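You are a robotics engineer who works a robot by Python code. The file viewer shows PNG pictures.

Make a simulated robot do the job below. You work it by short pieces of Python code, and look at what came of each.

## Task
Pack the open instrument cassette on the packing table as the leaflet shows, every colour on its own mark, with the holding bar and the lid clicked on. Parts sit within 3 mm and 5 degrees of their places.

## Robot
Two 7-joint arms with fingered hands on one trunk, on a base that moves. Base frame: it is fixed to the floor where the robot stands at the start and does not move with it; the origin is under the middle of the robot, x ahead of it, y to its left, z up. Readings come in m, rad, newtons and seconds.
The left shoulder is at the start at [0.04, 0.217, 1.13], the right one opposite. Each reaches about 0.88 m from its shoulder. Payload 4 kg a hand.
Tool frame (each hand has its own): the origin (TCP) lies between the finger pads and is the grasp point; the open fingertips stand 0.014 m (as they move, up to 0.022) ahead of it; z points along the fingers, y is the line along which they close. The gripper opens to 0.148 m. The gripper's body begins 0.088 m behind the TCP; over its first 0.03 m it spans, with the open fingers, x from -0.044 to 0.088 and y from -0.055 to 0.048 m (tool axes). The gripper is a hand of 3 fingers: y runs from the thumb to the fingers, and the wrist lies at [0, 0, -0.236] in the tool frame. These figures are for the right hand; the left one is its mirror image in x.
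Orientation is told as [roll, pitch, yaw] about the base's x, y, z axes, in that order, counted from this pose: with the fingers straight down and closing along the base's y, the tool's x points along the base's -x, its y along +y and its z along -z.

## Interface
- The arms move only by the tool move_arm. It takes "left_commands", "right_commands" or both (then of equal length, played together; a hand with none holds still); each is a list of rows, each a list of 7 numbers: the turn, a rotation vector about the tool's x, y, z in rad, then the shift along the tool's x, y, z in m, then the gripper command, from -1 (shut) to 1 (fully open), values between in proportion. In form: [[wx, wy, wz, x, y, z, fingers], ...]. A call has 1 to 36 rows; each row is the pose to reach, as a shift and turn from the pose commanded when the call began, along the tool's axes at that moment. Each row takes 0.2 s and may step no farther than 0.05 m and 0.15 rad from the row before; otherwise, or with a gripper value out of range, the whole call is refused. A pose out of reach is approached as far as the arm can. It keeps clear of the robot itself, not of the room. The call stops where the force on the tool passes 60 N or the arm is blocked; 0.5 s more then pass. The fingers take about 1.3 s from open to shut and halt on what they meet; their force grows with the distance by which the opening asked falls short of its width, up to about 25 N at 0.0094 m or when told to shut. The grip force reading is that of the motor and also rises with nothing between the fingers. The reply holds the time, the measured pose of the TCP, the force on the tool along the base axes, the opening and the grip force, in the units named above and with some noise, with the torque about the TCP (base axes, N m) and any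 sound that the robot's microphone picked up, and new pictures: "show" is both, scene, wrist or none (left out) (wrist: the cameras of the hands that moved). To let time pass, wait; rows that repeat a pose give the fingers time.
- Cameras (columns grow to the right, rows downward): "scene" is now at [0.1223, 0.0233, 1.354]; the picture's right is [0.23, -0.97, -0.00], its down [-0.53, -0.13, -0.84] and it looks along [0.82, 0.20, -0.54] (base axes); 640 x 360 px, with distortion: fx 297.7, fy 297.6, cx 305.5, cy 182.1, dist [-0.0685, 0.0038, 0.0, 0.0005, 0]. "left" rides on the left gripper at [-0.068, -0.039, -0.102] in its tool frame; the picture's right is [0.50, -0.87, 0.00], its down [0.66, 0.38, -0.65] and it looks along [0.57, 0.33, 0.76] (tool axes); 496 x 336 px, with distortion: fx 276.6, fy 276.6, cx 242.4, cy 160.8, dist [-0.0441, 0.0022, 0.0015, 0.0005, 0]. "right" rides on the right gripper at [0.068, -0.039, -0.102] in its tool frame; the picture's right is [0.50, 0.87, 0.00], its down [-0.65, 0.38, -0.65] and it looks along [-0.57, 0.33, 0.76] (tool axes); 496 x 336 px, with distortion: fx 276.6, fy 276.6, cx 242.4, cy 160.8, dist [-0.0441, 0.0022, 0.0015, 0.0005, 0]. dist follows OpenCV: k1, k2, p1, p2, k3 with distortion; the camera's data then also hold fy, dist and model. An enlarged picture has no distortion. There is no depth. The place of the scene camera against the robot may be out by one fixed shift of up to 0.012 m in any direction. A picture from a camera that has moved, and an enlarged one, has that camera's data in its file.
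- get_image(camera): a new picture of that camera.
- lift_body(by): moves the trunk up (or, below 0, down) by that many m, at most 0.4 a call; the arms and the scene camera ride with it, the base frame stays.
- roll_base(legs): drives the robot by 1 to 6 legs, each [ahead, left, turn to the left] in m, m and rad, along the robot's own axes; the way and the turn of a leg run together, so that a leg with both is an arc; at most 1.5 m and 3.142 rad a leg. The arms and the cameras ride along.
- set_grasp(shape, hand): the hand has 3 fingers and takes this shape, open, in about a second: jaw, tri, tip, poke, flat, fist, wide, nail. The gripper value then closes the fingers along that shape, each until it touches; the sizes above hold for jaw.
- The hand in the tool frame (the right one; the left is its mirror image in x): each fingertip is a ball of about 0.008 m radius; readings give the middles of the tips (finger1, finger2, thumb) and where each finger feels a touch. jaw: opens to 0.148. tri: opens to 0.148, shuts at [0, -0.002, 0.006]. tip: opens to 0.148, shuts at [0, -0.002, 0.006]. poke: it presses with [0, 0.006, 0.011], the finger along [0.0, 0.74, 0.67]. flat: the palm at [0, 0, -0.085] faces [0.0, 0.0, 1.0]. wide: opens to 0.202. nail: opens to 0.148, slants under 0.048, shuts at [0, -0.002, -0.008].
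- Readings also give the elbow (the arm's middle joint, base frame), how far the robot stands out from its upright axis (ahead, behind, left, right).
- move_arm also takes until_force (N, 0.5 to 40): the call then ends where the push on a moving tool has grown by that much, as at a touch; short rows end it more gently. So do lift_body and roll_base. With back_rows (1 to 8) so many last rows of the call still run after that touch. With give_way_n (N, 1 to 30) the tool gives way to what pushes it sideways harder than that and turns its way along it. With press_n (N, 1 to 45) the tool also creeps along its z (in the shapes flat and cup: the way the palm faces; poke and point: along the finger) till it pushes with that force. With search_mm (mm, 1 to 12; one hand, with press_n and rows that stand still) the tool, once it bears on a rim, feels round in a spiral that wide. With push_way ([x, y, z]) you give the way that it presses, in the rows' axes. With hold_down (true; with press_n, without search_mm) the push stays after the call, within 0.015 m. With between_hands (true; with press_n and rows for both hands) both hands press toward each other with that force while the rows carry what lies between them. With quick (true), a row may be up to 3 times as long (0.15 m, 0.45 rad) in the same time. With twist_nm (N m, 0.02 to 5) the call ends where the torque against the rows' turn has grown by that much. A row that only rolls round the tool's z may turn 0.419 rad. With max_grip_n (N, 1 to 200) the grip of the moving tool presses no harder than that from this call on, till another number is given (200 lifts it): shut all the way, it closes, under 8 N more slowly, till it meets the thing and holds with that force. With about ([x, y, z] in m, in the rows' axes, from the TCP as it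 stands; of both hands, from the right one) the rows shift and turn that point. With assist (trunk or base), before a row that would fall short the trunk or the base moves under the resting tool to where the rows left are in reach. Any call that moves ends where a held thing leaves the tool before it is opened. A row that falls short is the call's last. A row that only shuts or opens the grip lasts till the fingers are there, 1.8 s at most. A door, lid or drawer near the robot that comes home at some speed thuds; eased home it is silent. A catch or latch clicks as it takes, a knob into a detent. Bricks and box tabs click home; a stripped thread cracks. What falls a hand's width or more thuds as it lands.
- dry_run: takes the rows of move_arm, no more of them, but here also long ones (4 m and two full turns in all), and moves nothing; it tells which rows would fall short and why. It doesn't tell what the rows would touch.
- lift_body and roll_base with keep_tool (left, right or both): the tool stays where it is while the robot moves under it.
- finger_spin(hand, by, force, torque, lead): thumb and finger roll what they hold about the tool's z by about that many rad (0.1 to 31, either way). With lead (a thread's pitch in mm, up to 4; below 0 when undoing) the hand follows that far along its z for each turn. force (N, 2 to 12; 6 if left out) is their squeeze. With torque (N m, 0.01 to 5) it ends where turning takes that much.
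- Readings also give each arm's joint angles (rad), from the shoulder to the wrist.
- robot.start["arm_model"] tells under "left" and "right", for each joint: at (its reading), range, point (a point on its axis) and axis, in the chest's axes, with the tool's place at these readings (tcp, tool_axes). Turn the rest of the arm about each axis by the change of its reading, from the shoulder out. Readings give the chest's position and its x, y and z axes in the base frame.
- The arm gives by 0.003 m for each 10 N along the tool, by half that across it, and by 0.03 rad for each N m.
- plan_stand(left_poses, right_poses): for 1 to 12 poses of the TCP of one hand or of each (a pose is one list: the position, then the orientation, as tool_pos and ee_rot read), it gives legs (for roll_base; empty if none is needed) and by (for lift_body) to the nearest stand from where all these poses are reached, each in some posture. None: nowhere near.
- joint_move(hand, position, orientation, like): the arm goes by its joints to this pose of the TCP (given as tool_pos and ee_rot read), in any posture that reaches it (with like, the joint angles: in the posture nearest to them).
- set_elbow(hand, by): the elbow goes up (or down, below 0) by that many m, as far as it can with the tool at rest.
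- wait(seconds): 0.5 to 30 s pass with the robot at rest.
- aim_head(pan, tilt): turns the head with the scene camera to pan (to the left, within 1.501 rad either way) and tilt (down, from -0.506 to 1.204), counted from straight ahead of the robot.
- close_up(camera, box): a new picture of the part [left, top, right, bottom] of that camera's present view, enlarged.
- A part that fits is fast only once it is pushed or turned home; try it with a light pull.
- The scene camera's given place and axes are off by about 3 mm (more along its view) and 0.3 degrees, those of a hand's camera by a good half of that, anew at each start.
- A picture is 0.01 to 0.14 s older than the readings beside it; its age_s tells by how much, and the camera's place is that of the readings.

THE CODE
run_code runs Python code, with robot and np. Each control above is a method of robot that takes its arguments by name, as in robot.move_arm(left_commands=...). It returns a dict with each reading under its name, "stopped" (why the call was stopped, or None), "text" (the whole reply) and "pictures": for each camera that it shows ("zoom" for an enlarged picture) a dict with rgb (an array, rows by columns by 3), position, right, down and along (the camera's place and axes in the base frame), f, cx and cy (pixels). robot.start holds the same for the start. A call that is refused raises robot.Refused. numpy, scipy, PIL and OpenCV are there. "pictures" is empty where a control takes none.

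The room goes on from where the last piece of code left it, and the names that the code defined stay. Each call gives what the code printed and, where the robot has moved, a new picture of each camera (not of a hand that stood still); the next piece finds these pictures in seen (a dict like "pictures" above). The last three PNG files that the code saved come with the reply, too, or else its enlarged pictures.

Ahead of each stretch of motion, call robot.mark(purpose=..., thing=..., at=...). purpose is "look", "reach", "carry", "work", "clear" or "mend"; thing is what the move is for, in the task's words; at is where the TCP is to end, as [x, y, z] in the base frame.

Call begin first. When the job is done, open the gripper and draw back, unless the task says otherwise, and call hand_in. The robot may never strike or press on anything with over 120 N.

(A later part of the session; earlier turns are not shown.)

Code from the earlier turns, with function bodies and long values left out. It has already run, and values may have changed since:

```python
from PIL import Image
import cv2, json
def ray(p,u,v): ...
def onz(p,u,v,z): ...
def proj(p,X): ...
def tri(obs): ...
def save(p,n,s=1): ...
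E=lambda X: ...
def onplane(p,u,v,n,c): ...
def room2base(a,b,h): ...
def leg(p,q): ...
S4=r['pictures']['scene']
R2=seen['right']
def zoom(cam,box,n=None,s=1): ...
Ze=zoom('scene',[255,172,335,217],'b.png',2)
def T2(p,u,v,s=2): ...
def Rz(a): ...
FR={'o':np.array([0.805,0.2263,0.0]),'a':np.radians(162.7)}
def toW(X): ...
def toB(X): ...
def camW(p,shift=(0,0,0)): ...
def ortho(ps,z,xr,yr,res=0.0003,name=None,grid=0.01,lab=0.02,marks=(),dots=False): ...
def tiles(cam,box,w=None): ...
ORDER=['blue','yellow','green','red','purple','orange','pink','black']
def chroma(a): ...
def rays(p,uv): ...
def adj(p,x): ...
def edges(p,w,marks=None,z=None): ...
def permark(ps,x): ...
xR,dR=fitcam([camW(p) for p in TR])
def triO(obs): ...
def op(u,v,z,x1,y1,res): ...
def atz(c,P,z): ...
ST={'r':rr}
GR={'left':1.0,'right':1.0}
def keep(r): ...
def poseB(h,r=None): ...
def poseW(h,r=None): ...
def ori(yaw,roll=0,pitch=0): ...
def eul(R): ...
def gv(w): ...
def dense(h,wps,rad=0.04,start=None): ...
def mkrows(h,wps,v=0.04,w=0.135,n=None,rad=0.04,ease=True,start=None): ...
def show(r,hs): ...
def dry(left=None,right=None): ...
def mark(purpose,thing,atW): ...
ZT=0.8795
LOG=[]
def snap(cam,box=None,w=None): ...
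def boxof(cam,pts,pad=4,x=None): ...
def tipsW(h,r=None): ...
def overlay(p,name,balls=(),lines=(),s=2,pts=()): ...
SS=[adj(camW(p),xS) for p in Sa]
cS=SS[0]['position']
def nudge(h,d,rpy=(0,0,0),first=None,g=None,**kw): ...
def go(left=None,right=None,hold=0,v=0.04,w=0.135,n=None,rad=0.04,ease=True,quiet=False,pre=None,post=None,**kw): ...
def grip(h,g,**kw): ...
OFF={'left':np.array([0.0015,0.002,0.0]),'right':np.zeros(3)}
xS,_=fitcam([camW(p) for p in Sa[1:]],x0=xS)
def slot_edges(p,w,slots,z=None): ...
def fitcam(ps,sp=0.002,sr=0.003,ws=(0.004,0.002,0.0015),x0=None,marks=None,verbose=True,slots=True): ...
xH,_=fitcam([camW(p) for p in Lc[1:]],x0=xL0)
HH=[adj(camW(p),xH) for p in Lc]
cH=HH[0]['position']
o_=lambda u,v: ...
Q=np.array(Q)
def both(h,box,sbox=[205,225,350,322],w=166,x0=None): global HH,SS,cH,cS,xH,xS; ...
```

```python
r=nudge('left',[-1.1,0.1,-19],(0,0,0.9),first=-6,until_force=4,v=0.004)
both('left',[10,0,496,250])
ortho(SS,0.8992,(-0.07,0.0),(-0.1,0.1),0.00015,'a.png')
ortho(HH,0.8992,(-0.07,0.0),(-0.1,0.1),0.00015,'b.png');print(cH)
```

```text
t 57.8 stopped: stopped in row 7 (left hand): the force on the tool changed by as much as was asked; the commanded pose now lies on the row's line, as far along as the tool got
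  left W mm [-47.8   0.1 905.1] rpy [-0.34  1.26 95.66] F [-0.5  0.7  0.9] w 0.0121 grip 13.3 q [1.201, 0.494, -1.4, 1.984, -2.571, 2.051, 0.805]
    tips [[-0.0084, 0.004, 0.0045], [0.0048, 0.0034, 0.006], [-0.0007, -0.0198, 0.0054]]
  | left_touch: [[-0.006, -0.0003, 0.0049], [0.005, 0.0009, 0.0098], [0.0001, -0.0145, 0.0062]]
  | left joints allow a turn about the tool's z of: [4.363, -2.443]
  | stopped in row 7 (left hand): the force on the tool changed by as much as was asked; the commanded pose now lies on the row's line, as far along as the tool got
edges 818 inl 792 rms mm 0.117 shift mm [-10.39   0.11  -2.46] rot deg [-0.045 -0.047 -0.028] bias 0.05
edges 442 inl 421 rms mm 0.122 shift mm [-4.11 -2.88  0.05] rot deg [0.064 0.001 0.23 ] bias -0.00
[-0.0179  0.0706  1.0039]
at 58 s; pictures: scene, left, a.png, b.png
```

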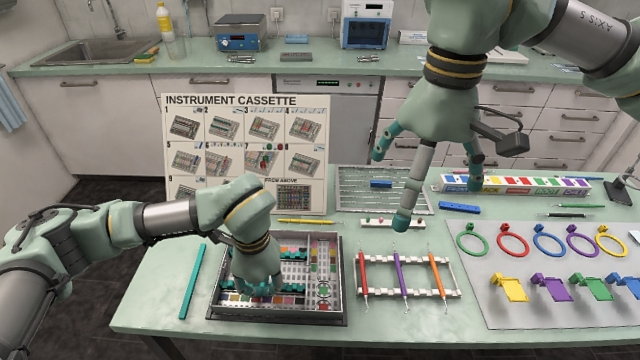

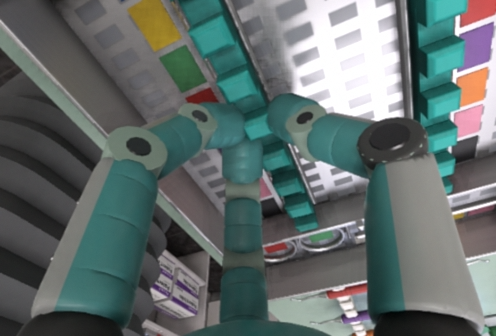

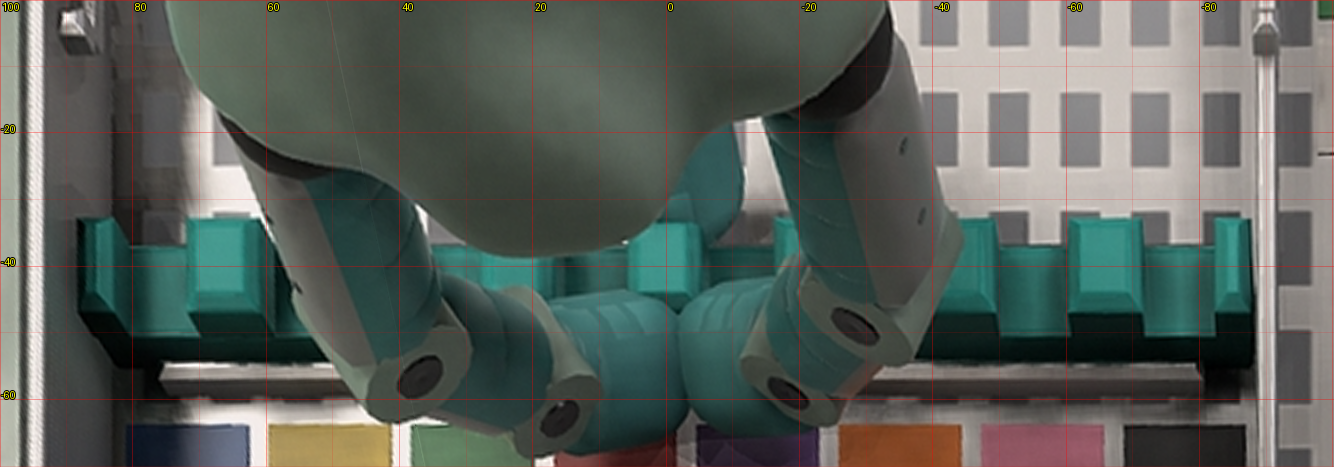

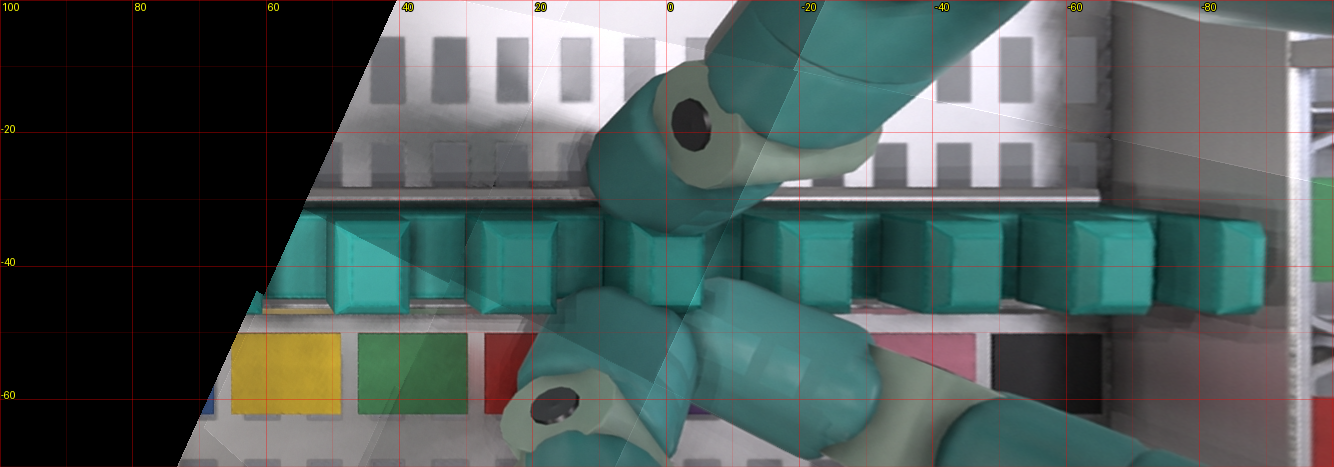

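```python
Ra=snap('right',[238,5,430,178],w=124);xR,_=fitcam([camW(p) for p in Ra[1:]],x0=xR)
Rb=snap('right',[90,0,300,175],w=100)
Sb=snap('scene',[272,205,470,315])
RR=[adj(camW(p),xR) for p in Rb];SS=[adj(camW(p),xS) for p in Sb];cS=SS[0]['position'];cR=RR[0]['position'];print(cS,cR)
ortho(SS,0.897,(-0.1,0.18),(-0.4,-0.0),0.0003,'a.png')
ortho(RR,0.897,(-0.1,0.18),(-0.4,-0.0),0.0003,'b.png')
# leaflet top view rectified
src=np.float32([[352,164],[905,179],[894,597],[350,580]])/2
H=cv2.getPerspectiveTransform(src,np.float32([[0,0],[1280,0],[1280,1000],[0,1000]]))
Image.fromarray(cv2.warpPerspective(Ze['rgb'],H,(1280,1000),flags=cv2.INTER_CUBIC)).save('c.png')
```

```text
edges 1494 inl 1468 rms mm 0.128 shift mm [ 0.18 -1.43 -3.68] rot deg [ 0.311 -0.11   0.235] bias -0.05
[-0.3562 -0.1011  1.4443] [-0.098  -0.2845  1.2781]
at 58 s; pictures: a.png, b.png, c.png
```

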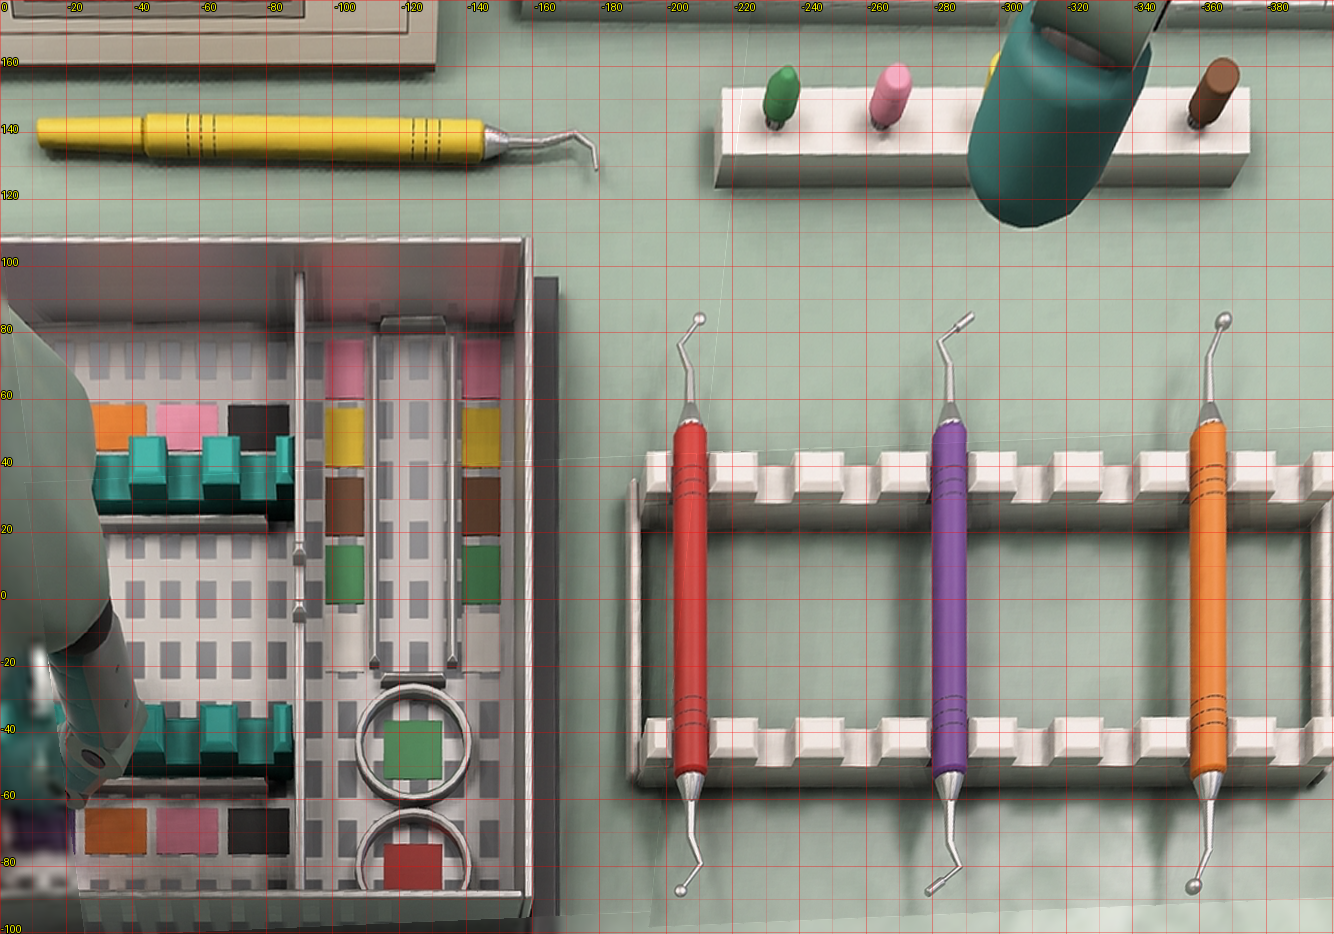

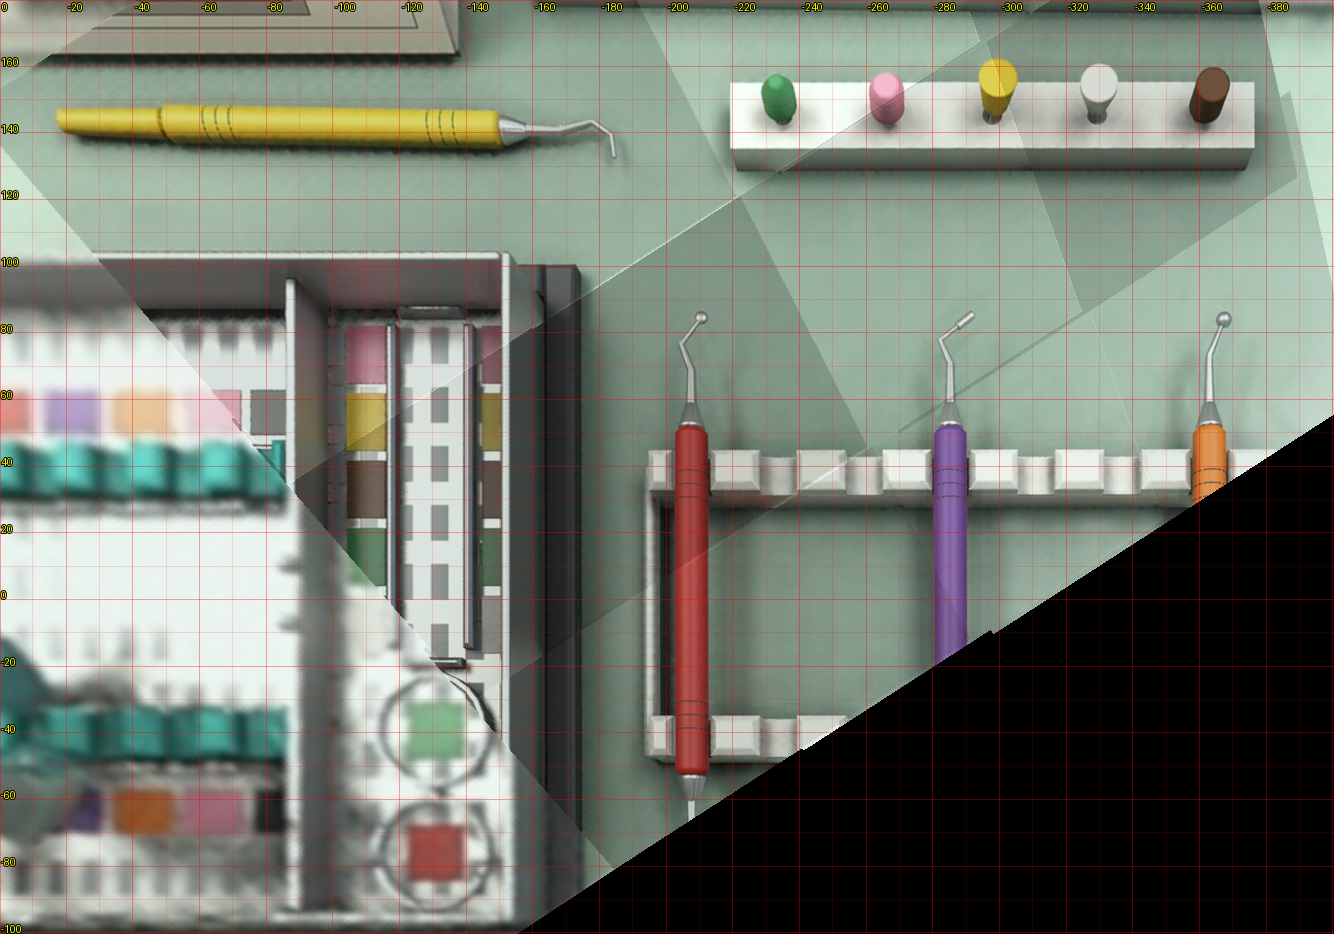

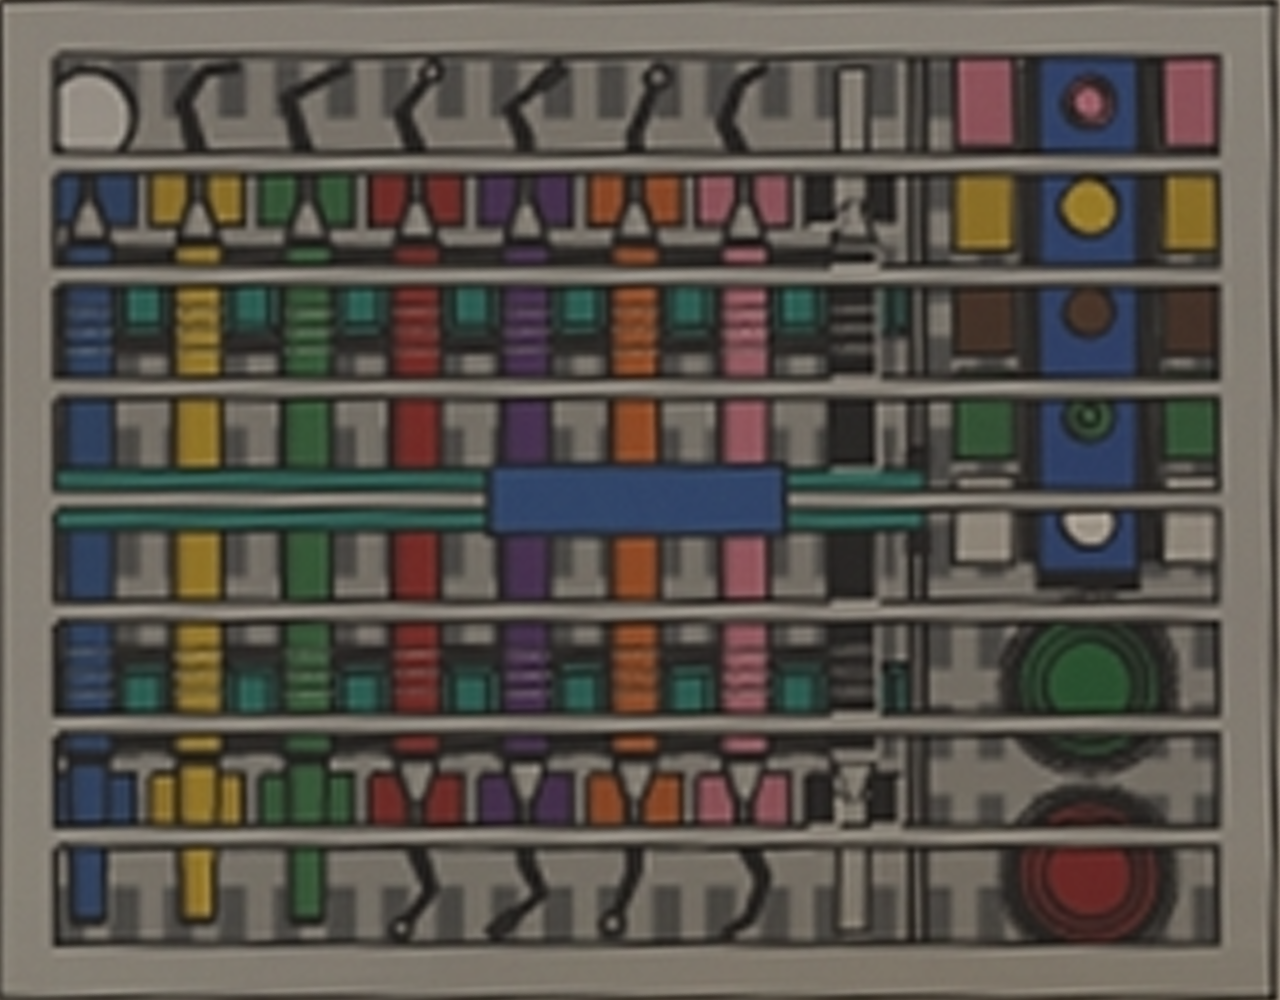

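```python
Lc=LOG[-1][2];L_=adj(camW(Lc[0]),LOG[-1][4]);S_=SS[0]
p,R_=poseW('left');p=p-OFF['left']
o_=lambda u,v:op(u,v,0.8992,0.0,0.1,0.00015)
X1=triO([(cS,o_(558,417)),(L_['position'],o_(555,404))]);X2=triO([(cS,o_(420,376)),(L_['position'],onz(L_,131,147,0.9))])
for X in(X1,X2):print(X,1e3*R_.T@(X[0]-p))
# leaflet plane
RF=adj(camW(R2),xR);S4w=adj(camW(S4),np.r_[[-0.00941,0.00069,-0.00224],np.radians([-0.053,-0.01,-0.134])])
print('leaflet br',tri([(S4w,327,213),(RF,231,147.5)]))
b=onz(S4w,327,213.5,ZT);print(b,onz(S4w,167,209.5,ZT))
o,d=ray(S4w,330,93);t=o+d*(b[1]-o[1])/d[1];print('top',t)
o,d=ray(S4w,161,91.5);b2=onz(S4w,167,209.5,ZT);t=o+d*(b2[1]-o[1])/d[1];print('top l',t,np.degrees(np.arctan2(t[0]-b2[0],t[2]-b2[2])))
o_=lambda u,v:op(u,v,0.897,0.18,0.0,0.0003)
for n,a,b in [('y hook',(577,134),(594,123)),('y tail',(38,133),(57,120)),('y step',(145,135),(161,122)),('y neck',(484,142),(500,129)),('red ball',(699,319),(701,318)),('leaf',(436,68),(458,55)),('brown top',(1222,76),(1213,85)),('pink top',(897,76),(886,85)),('green top',(787,70),(777,79)),('brown hole',(1197,124),(1205,120)),('pink hole',(880,124),(888,120)),('green hole',(774,123),(783,119))]:
    X,e=triO([(cS,o_(*a)),(cR,o_(*b))]);print(n,np.round(X*1e3,1),e)
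save(zoom('scene',[215,235,322,305]),'a.png',2)
```

```text
(array([-0.0615,  0.0162,  0.8977]), 0.41) [-19.4284  10.4237   6.9379]
(array([-0.0747,  0.0305,  0.9305]), 1.78) [-34.1784  21.8869 -26.3219]
leaflet br (array([ 0.1678, -0.1338,  0.8917]), [0.001796030813782617, 0.0017960308137825556])
[ 0.1799 -0.1338  0.8795] [0.1747 0.29   0.8795]
top [ 0.3965 -0.1338  1.1121]
top l [0.3294 0.29   1.1411] 30.6019990631419
y hook [ 150.8 -174.9  884.7] 0.04
y tail [150.7  -9.5 885.6] 0.34
y step [149.3 -42.4 886.6] 0.46
y neck [ 148.2 -146.2  885.2] 0.3
red ball [  85.1 -210.1  895.7] 0.07
leaf [ 173.6 -131.8  882. ] 0.02
brown top [ 147.9 -362.   906.8] 0.0
pink top [ 148.2 -266.4  906.4] 0.05
green top [ 150.8 -234.3  905.3] 0.19
brown hole [ 148.7 -362.8  889.9] 0.42
pink hole [ 148.1 -266.1  890.8] 0.25
green hole [ 148.6 -234.   890.4] 0.28
at 58 s; pictures: a.png
```

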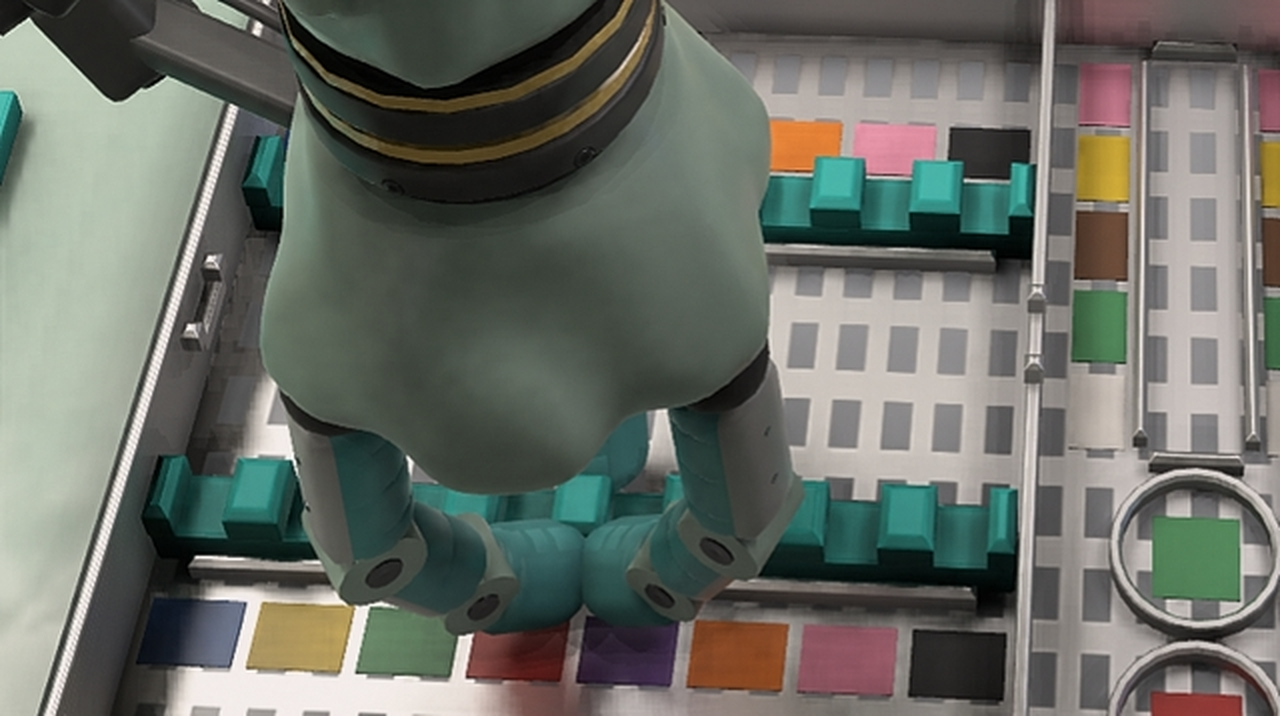

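```python
a=np.radians(30);er=np.array([-np.cos(a),np.sin(a),0]);en=np.array([np.sin(a),np.cos(a),0])
def onfinger(c,P,off):
    c_=R_.T@(c-p);d=R_.T@(P-c);X=c_+d*(off-c_@en)/(d@en);return np.round(1e3*np.array([X@er,X[2]]),1)
o_=lambda u,v:op(u,v,0.8992,0.0,0.1,0.00015)
for off in(0.006,0.008):
    print(off,'scene',onfinger(cS,o_(558,417),off),onfinger(cS,o_(420,376),off))
    print(off,'left',onfinger(L_['position'],o_(555,404),-off),onfinger(L_['position'],onz(L_,131,147,0.9),-off))
Zs=adj(camW(Ze),np.r_[[-0.00941,0.00069,-0.00224],np.radians([-0.053,-0.01,-0.134])])
Zr=adj(camW(zoom('right',[215,140,315,220],'a.png',2)),xR)
print(Zs['position'])
```

```text
0.006 scene [23.8 -4.7] [ 39.4 -33. ]
0.006 left [23.  -1.6] [ 41.9 -34.5]
0.008 scene [24.2 -8.2] [ 39.7 -36.3]
0.008 left [23.5 -4.9] [ 41.8 -36.7]
[-0.3556 -0.0999  1.4394]
at 58 s; pictures: a.png
```

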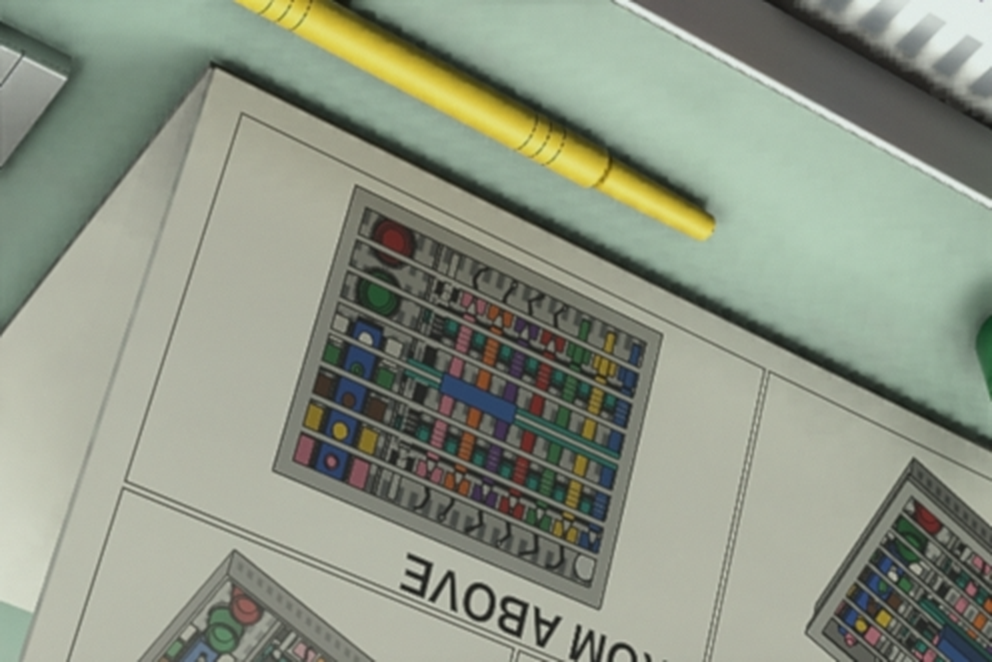

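```python
Q=[tri([T2(Zs,*a),T2(Zr,*b)]) for a,b in [((352,164),(600,608)),((905,179),(273,469)),((894,597),(357,185)),((350,580),(662,333))]]
for q in Q:print(q)
print('lean',np.degrees(np.arctan2(*(Q[1][0]-Q[2][0])[[0,2]])))
p0,R0_=poseW('left')
mark('clear','second rack',p0+[0,0,0.07])
r=grip('left',gv(0.036))
OFF['right']=np.array([0.0,0.0015,0.002])
INS={'red':np.array([-0.0016,-0.2073,0.8962]),'purple':np.array([-0.0013,-0.285,0.8962]),'orange':np.array([-0.0013,-0.3628,0.8962])}
Rr=ori(0);pg=INS['red']+Rr@np.array([0,0.0045,-0.0075])+OFF['right'];print(pg)
lw=[(p0+[0,0,0.07],ori(90)),([0.02,0.10,1.02],ori(10))]
rw=[(pg+[0,0,0.12],Rr,gv(0.04)),(pg+[0,0,0.035],Rr)]
dry(left=lw,right=rw)
mark('reach','red instrument',pg)
r=go(left=lw,right=rw,rad=0.06,hold=1)
```

```text
(array([ 0.2109, -0.0045,  0.954 ]), [0.00036900915815437903, 0.0003690091581543134])
(array([ 0.2104, -0.0923,  0.9547]), [0.00028979801772079414, 0.0002897980177207685])
(array([ 0.1761, -0.0922,  0.8961]), [8.541549108002106e-05, 8.541549108007852e-05])
(array([ 0.1771, -0.0045,  0.8948]), [0.0003268653557003232, 0.0003268653557004178])
lean 30.28862969597301
t 59.3 stopped: None
  left W mm [-47.7  -0.1 904.8] rpy [-0.4   1.2  95.49] F [-0.6 -0.5 -1.4] w 0.0353 grip 0.1 q [1.201, 0.494, -1.4, 1.986, -2.573, 2.051, 0.806]
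    tips [[-0.0233, 0.0128, 0.0058], [0.023, 0.0124, 0.0057], [0.0003, -0.0257, 0.0061]]
  | left_mean force: [0.09, -0.17, 0.46]
  | right_mean force: [-0.06, 0.24, 0.1]
  | left joints allow a turn about the tool's z of: [4.363, -2.443]
[-0.0016 -0.2013  0.9057]
14 every row is in reach
left fingertips at the last pose, as now bent (base frame): [[0.734, 0.135, 1.013], [0.78, 0.129, 1.013], [0.762, 0.17, 1.013]]
right fingertips at the last pose, as now bent (base frame): [[0.927, 0.365, 0.936], [0.792, 0.407, 0.936], [0.896, 0.503, 0.936]]
t 63.3 stopped: None
  left W mm [  20.8  100.6 1018.1] rpy [ 0.    0.34 10.45] F [-0.  -0.3  0. ] w 0.0353 grip 0.0 q [1.644, 0.672, -1.604, 1.794, -2.128, 1.911, -0.93]
    tips [[-0.0233, 0.0128, 0.0058], [0.023, 0.0124, 0.0057], [0.0003, -0.0257, 0.0061]]
  right W mm [  -2.9 -198.1  940.4] rpy [-0.29  0.23  0.13] F [-1.  -0.1  0.3] w 0.0389 grip 0.1 q [1.372, 0.538, -1.478, 1.897, -2.388, 1.977, 2.311]
    tips [[0.0244, 0.0138, 0.0061], [-0.0245, 0.014, 0.0065], [0.0002, -0.0289, 0.0063]]
  | left joints allow a turn about the tool's z of: [2.094, -4.363]
  | right joints allow a turn about the tool's z of: [1.047, -5.585]
at 63 s; pictures: scene, right, left
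```

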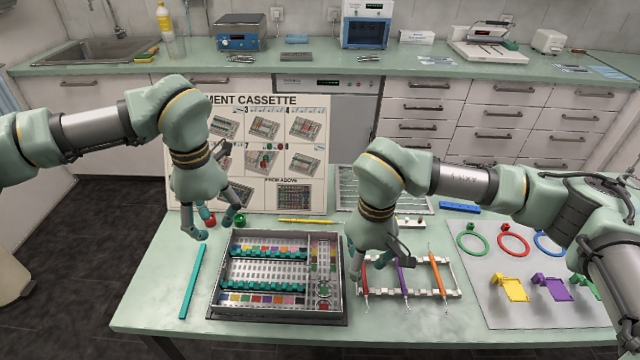

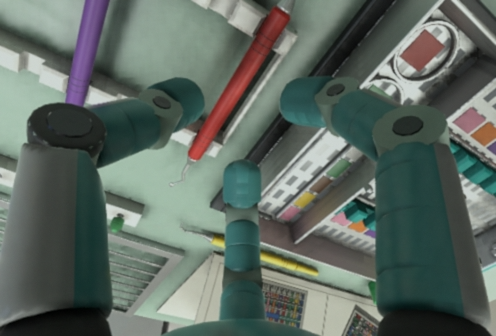

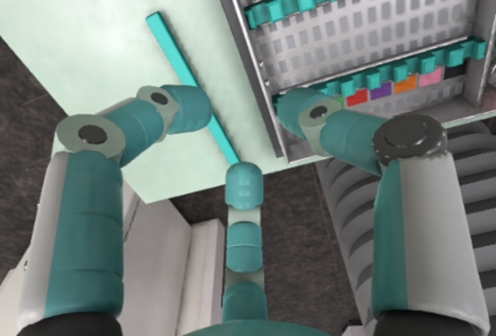

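```python
MOUNT={'left':(np.array([-0.068,-0.039,-0.102]),np.array([[0.5,-0.866,0],[0.6548,0.3778,-0.6546],[0.5669,0.3273,0.756]])),
       'right':(np.array([0.068,-0.039,-0.102]),np.array([[0.5,0.866,0],[-0.6548,0.3778,-0.6546],[-0.5669,0.3273,0.756]]))}
def tcp_from_cam(h,c):
    m,A=MOUNT[h];C=np.array([c['right'],c['down'],c['along']]);U,_,Vt=np.linalg.svd(C.T@A);R=U@Vt
    return c['position']-R@m,R
xH=np.r_[0.0002,-0.0014,-0.0037,np.radians([0.31,-0.11,0.235])]
both('right',[260,0,496,230])
p,R_=tcp_from_cam('right',HH[0]);print(p,eul(R_),poseW('right')[0]-p)
for l in LOG:
    if len(l)==5:
        p,R_=tcp_from_cam(l[0],adj(camW(l[2][0]),l[4]));q,Q_=poseW(l[0],l[1]);print(l[0],np.round((q-p)*1e3,1),np.round(eul(Q_)-eul(R_),2))
Rb=[adj(camW(p),xH) for p in snap('right',[140,0,340,220],w=166)]
ortho(Rb,0.8962,(-0.07,0.1),(-0.26,-0.14),0.0002,'a.png',marks=[INS['red'][:2]])
tp=tipsW('right');overlay(adj(camW(zoom('scene',[325,225,432,300])),xS),'b.png',[(t-OFF['right'],0.008) for t in tp])
```

```text
edges 1479 inl 1464 rms mm 0.112 shift mm [-10.27   0.31  -2.19] rot deg [-0.06  -0.02  -0.034] bias 0.03
edges 384 inl 342 rms mm 0.086 shift mm [ 0.31 -1.67 -4.08] rot deg [ 0.292 -0.002  0.298] bias -0.01
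[-0.0012 -0.2     0.9374] [0.0867 0.2071 0.4355] [-0.0017  0.0019  0.003 ]
left [2.2 3.5 1.4] [-0.07  0.05 -0.33]
left [3.3 2.4 1.1] [-0.05  0.07 -0.24]
left [1.2 3.2 1.9] [ 0.02  0.03 -0.11]
right [-1.7  1.9  3. ] [-0.37  0.02 -0.3 ]
at 63 s; pictures: a.png, b.png
```

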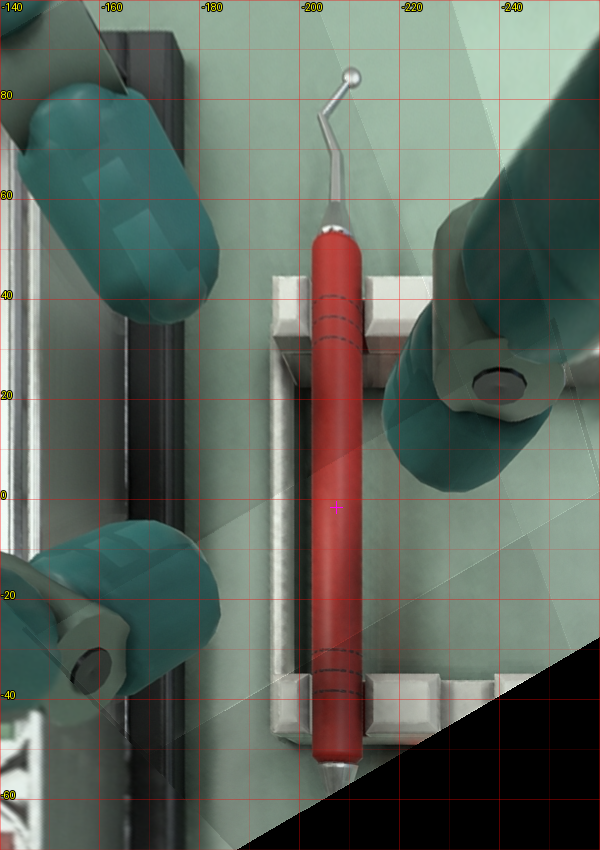

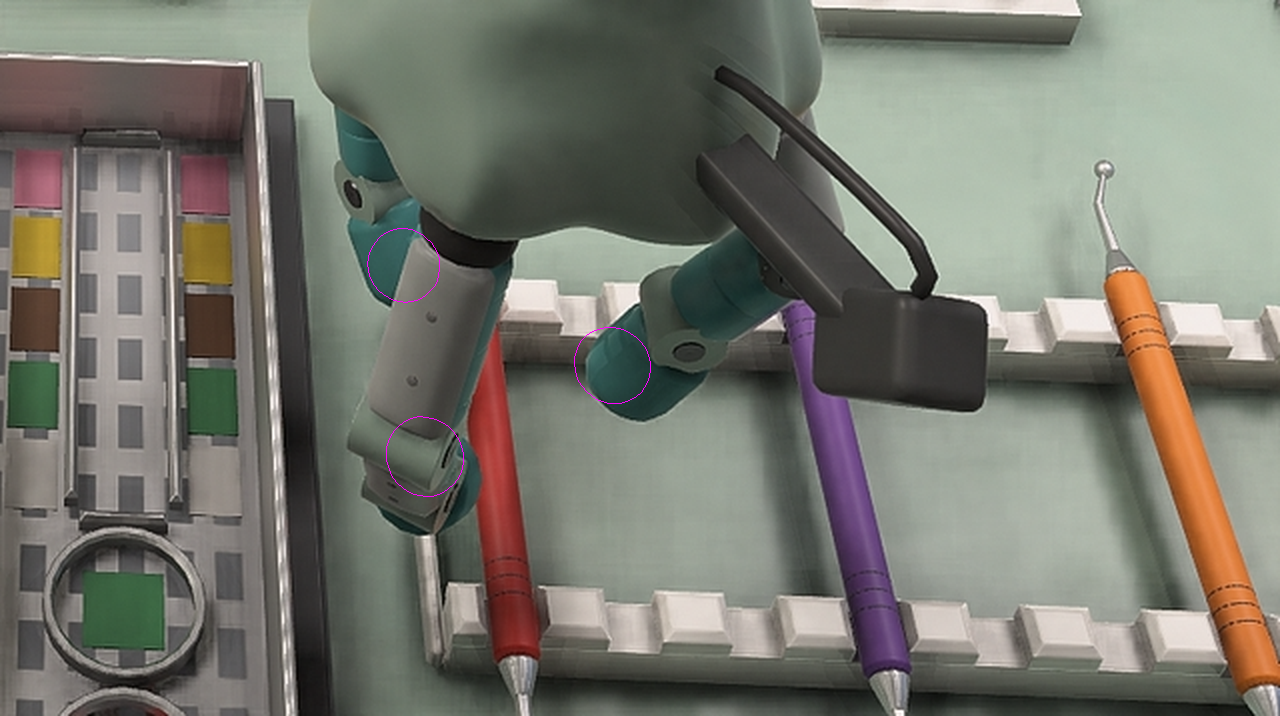

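```python
def shut(h,f=10,n=3,**kw):
    r=keep(robot.move_arm(**{h+'_commands':[[0,0,0,0,0,0,-1]]*n},max_grip_n=f,**kw));GR[h]=-1;show(r,[h]);return r
p0,R0_=poseW('right')
r=go(right=[(p0+[-0.0004,-0.0023,-0.015],ori(-0.3,-0.35,0),gv(0.029)),(p0+[-0.0004,-0.0023,-0.0342],None)],v=0.008,until_force=4,rad=0.005)
if r['stopped'] is None: r=shut('right',10)
both('right',[260,0,496,230])
p,R_=tcp_from_cam('right',HH[0]);print(p,eul(R_))
Rb=[adj(camW(p),xH) for p in snap('right',[140,0,340,220],w=166)]
ortho(Rb,0.8962,(-0.07,0.1),(-0.26,-0.14),0.0002,'a.png',marks=[INS['red'][:2]])
save(zoom('right',[160,70,330,200]),'b.png',2)
```

```text
t 65.3 stopped: None
  right W mm [  -4.7 -203.6  907.5] rpy [-0.23 -0.23 -0.32] F [-0.4 -0.2  0. ] w 0.0284 grip 0.0 q [1.307, 0.546, -1.496, 1.888, -2.436, 1.927, 2.332]
    tips [[0.0185, 0.011, 0.0062], [-0.0186, 0.011, 0.006], [0.0005, -0.022, 0.0059]]
  | right joints allow a turn about the tool's z of: [1.047, -5.585]
t 66.9 stopped: None
  right W mm [  -2.8 -201.9  908.9] rpy [-0.11 -0.34 -0.32] F [0.4 2.1 3.5] w 0.0032 grip 4.9 q [1.309, 0.546, -1.494, 1.89, -2.435, 1.927, 2.332]
    tips [[0.0059, 0.006, 0.0065], [-0.0068, 0.0064, 0.0056], [-0.0007, -0.0104, 0.0058]]
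  | left_mean force: [0.05, -0.09, -0.08]
  | right_mean force: [-0.61, -1.49, 1.52]
  | right_touch: [[0.0041, 0.0034, 0.0087], [-0.0043, 0.0028, 0.009], [-0.0004, -0.0067, 0.0102]]
  | right joints allow a turn about the tool's z of: [1.047, -5.585]
edges 1484 inl 1472 rms mm 0.112 shift mm [-10.29   0.26  -2.23] rot deg [-0.056 -0.03  -0.032] bias 0.03
edges 154 inl 152 rms mm 0.128 shift mm [ 0.89 -0.77 -3.11] rot deg [ 0.202 -0.027  0.174] bias 0.03
[-0.0022 -0.2034  0.9069] [ 0.1002 -0.3059 -0.0355]
at 67 s; pictures: scene, right, a.png, b.png
```

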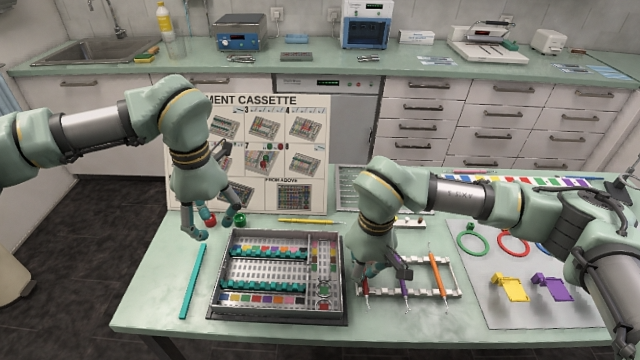

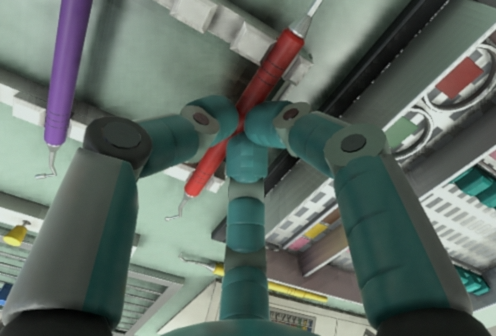

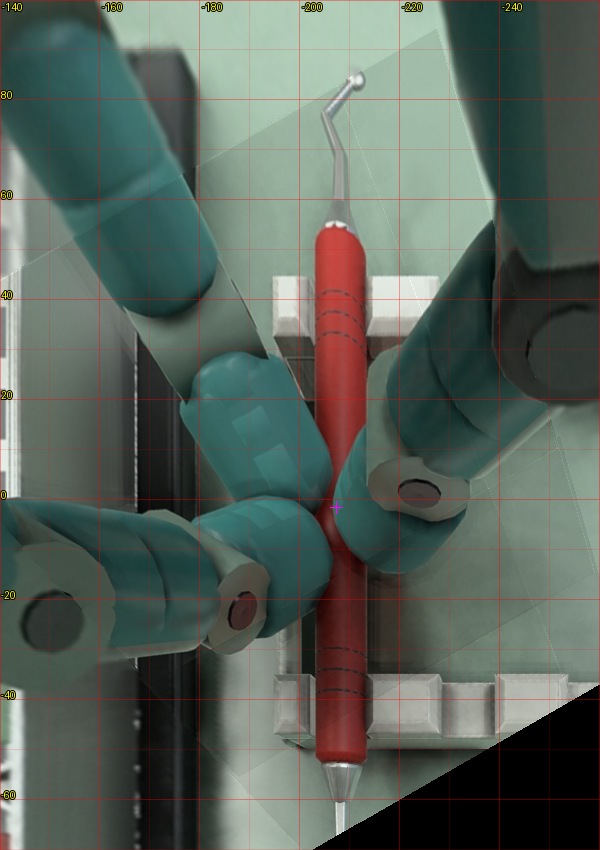

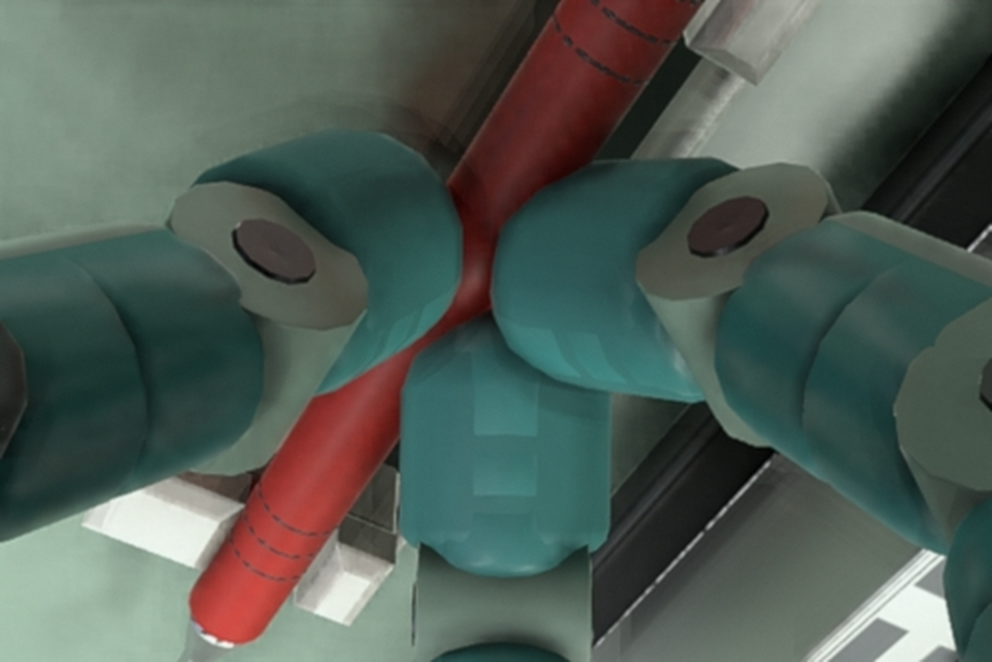

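```python
p0,R0_=poseW('right')
SLOTY={c:0.077-0.022*i for i,c in enumerate(ORDER)}
ZI=0.8968
d=np.array([0.0016,SLOTY['red']+0.2078,0])
mark('carry','red instrument',p0+d)
r=go(right=[(p0+[0,0,0.04],None),(p0+d+[0,0,0.04],None),(p0+d+[0,0,0.018],None)],v=0.03,rad=0.02,hold=1)
both('right',[130,0,496,230])
ortho(SS,0.914,(-0.1,0.1),(-0.03,0.05),0.00016,'a.png');ortho(HH,0.914,(-0.1,0.1),(-0.03,0.05),0.00016,'b.png')
def side(names,out):
    ims=[Image.open(n) for n in names];im=Image.new('RGB',(sum(i.width for i in ims),max(i.height for i in ims)));x=0
    for i in ims: im.paste(i,(x,0));x+=i.width
    im.save(out)
    import os
    for n in names: os.remove(n)
side(['a.png','b.png'],'c.png')
```

```text
t 71.1 stopped: None
  right W mm [ -1.3  16.9 924.7] rpy [-0.23 -0.34 -0.32] F [ 0.2  0.8 -0.5] w 0.0024 grip 5.0 q [1.511, -0.051, -1.73, 1.4, -2.126, 1.688, 2.567]
    tips [[0.0059, 0.006, 0.0065], [-0.0067, 0.006, 0.006], [-0.0007, -0.0104, 0.0058]]
  | right_touch: [-, -, [0.0001, -0.0067, 0.0099]]
  | right joints allow a turn about the tool's z of: [0.349, -5.585]
edges 1013 inl 985 rms mm 0.113 shift mm [-10.36  -0.13  -2.31] rot deg [-0.027 -0.035 -0.016] bias 0.03
edges 271 inl 267 rms mm 0.108 shift mm [ 0.1  -1.38 -3.3 ] rot deg [ 0.247 -0.102  0.304] bias 0.02
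at 71 s; pictures: scene, right, c.png
```

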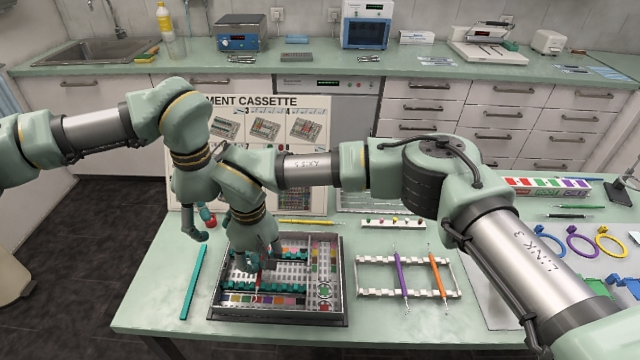

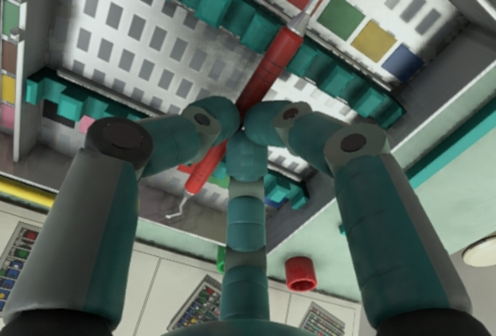

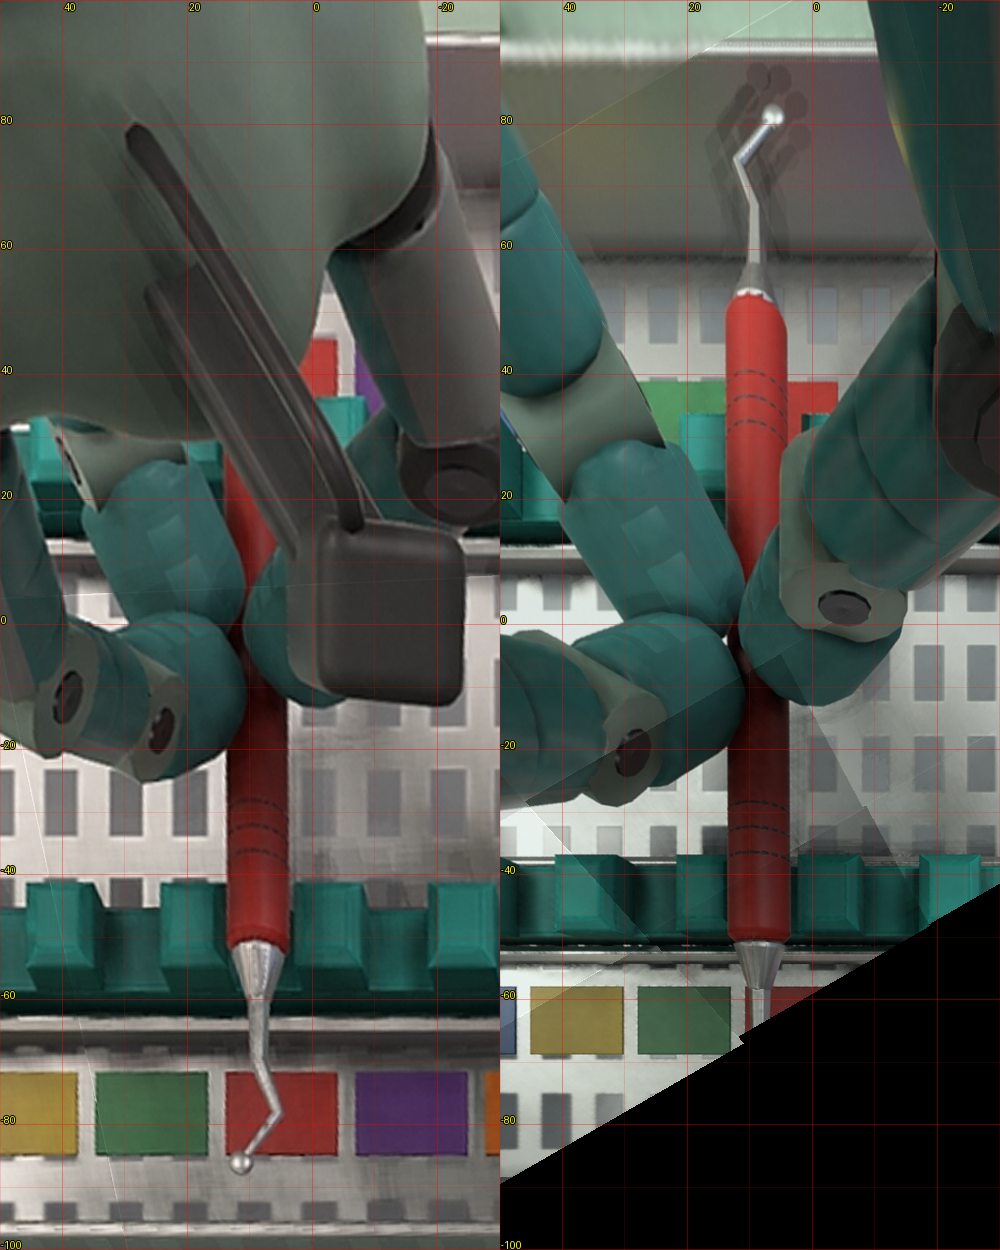

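```python
r=nudge('right',[0,2.1,-17],(0,-1.0,0),first=-6,until_force=3,v=0.005)
both('right',[130,0,496,230])
def pair(z,xr,yr,res,out='c.png',**kw):
    ortho(SS,z,xr,yr,res,'t1.png',**kw);ortho(HH,z,xr,yr,res,'t2.png',**kw);side(['t1.png','t2.png'],out)
pair(ZI,(-0.1,0.1),(-0.03,0.05),0.00018)
```

```text
t 72.9 stopped: stopped in row 6 (right hand): the force on the tool changed by as much as was asked; the commanded pose now lies on the row's line, as far along as the tool got
  right W mm [ -0.4  16.7 915.2] rpy [-0.17 -1.32 -0.27] F [0.6 1.5 2. ] w 0.002 grip 5.3 q [1.496, -0.054, -1.742, 1.403, -2.15, 1.67, 2.59]
    tips [[0.0065, 0.0062, 0.006], [-0.0062, 0.0049, 0.0059], [0.0005, -0.0084, 0.0053]]
  | right_touch: [-, -, [0.0014, -0.0043, 0.0098]]
  | right hand out of reach, approached as far as the arm can: row 5 (row 5: the arm would meet the other arm; short by 0.004 m and 0.0 rad)
  | right joints allow a turn about the tool's z of: [0.524, -5.585]
  | stopped in row 6 (right hand): the force on the tool changed by as much as was asked; the commanded pose now lies on the row's line, as far along as the tool got
edges 981 inl 963 rms mm 0.116 shift mm [-10.24  -0.66  -2.45] rot deg [ 0.015 -0.035  0.006] bias 0.03
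edges 297 inl 285 rms mm 0.100 shift mm [ 0.52 -1.08 -3.79] rot deg [ 0.303 -0.038  0.315] bias 0.02
at 82 s; pictures: scene, right, c.png
```

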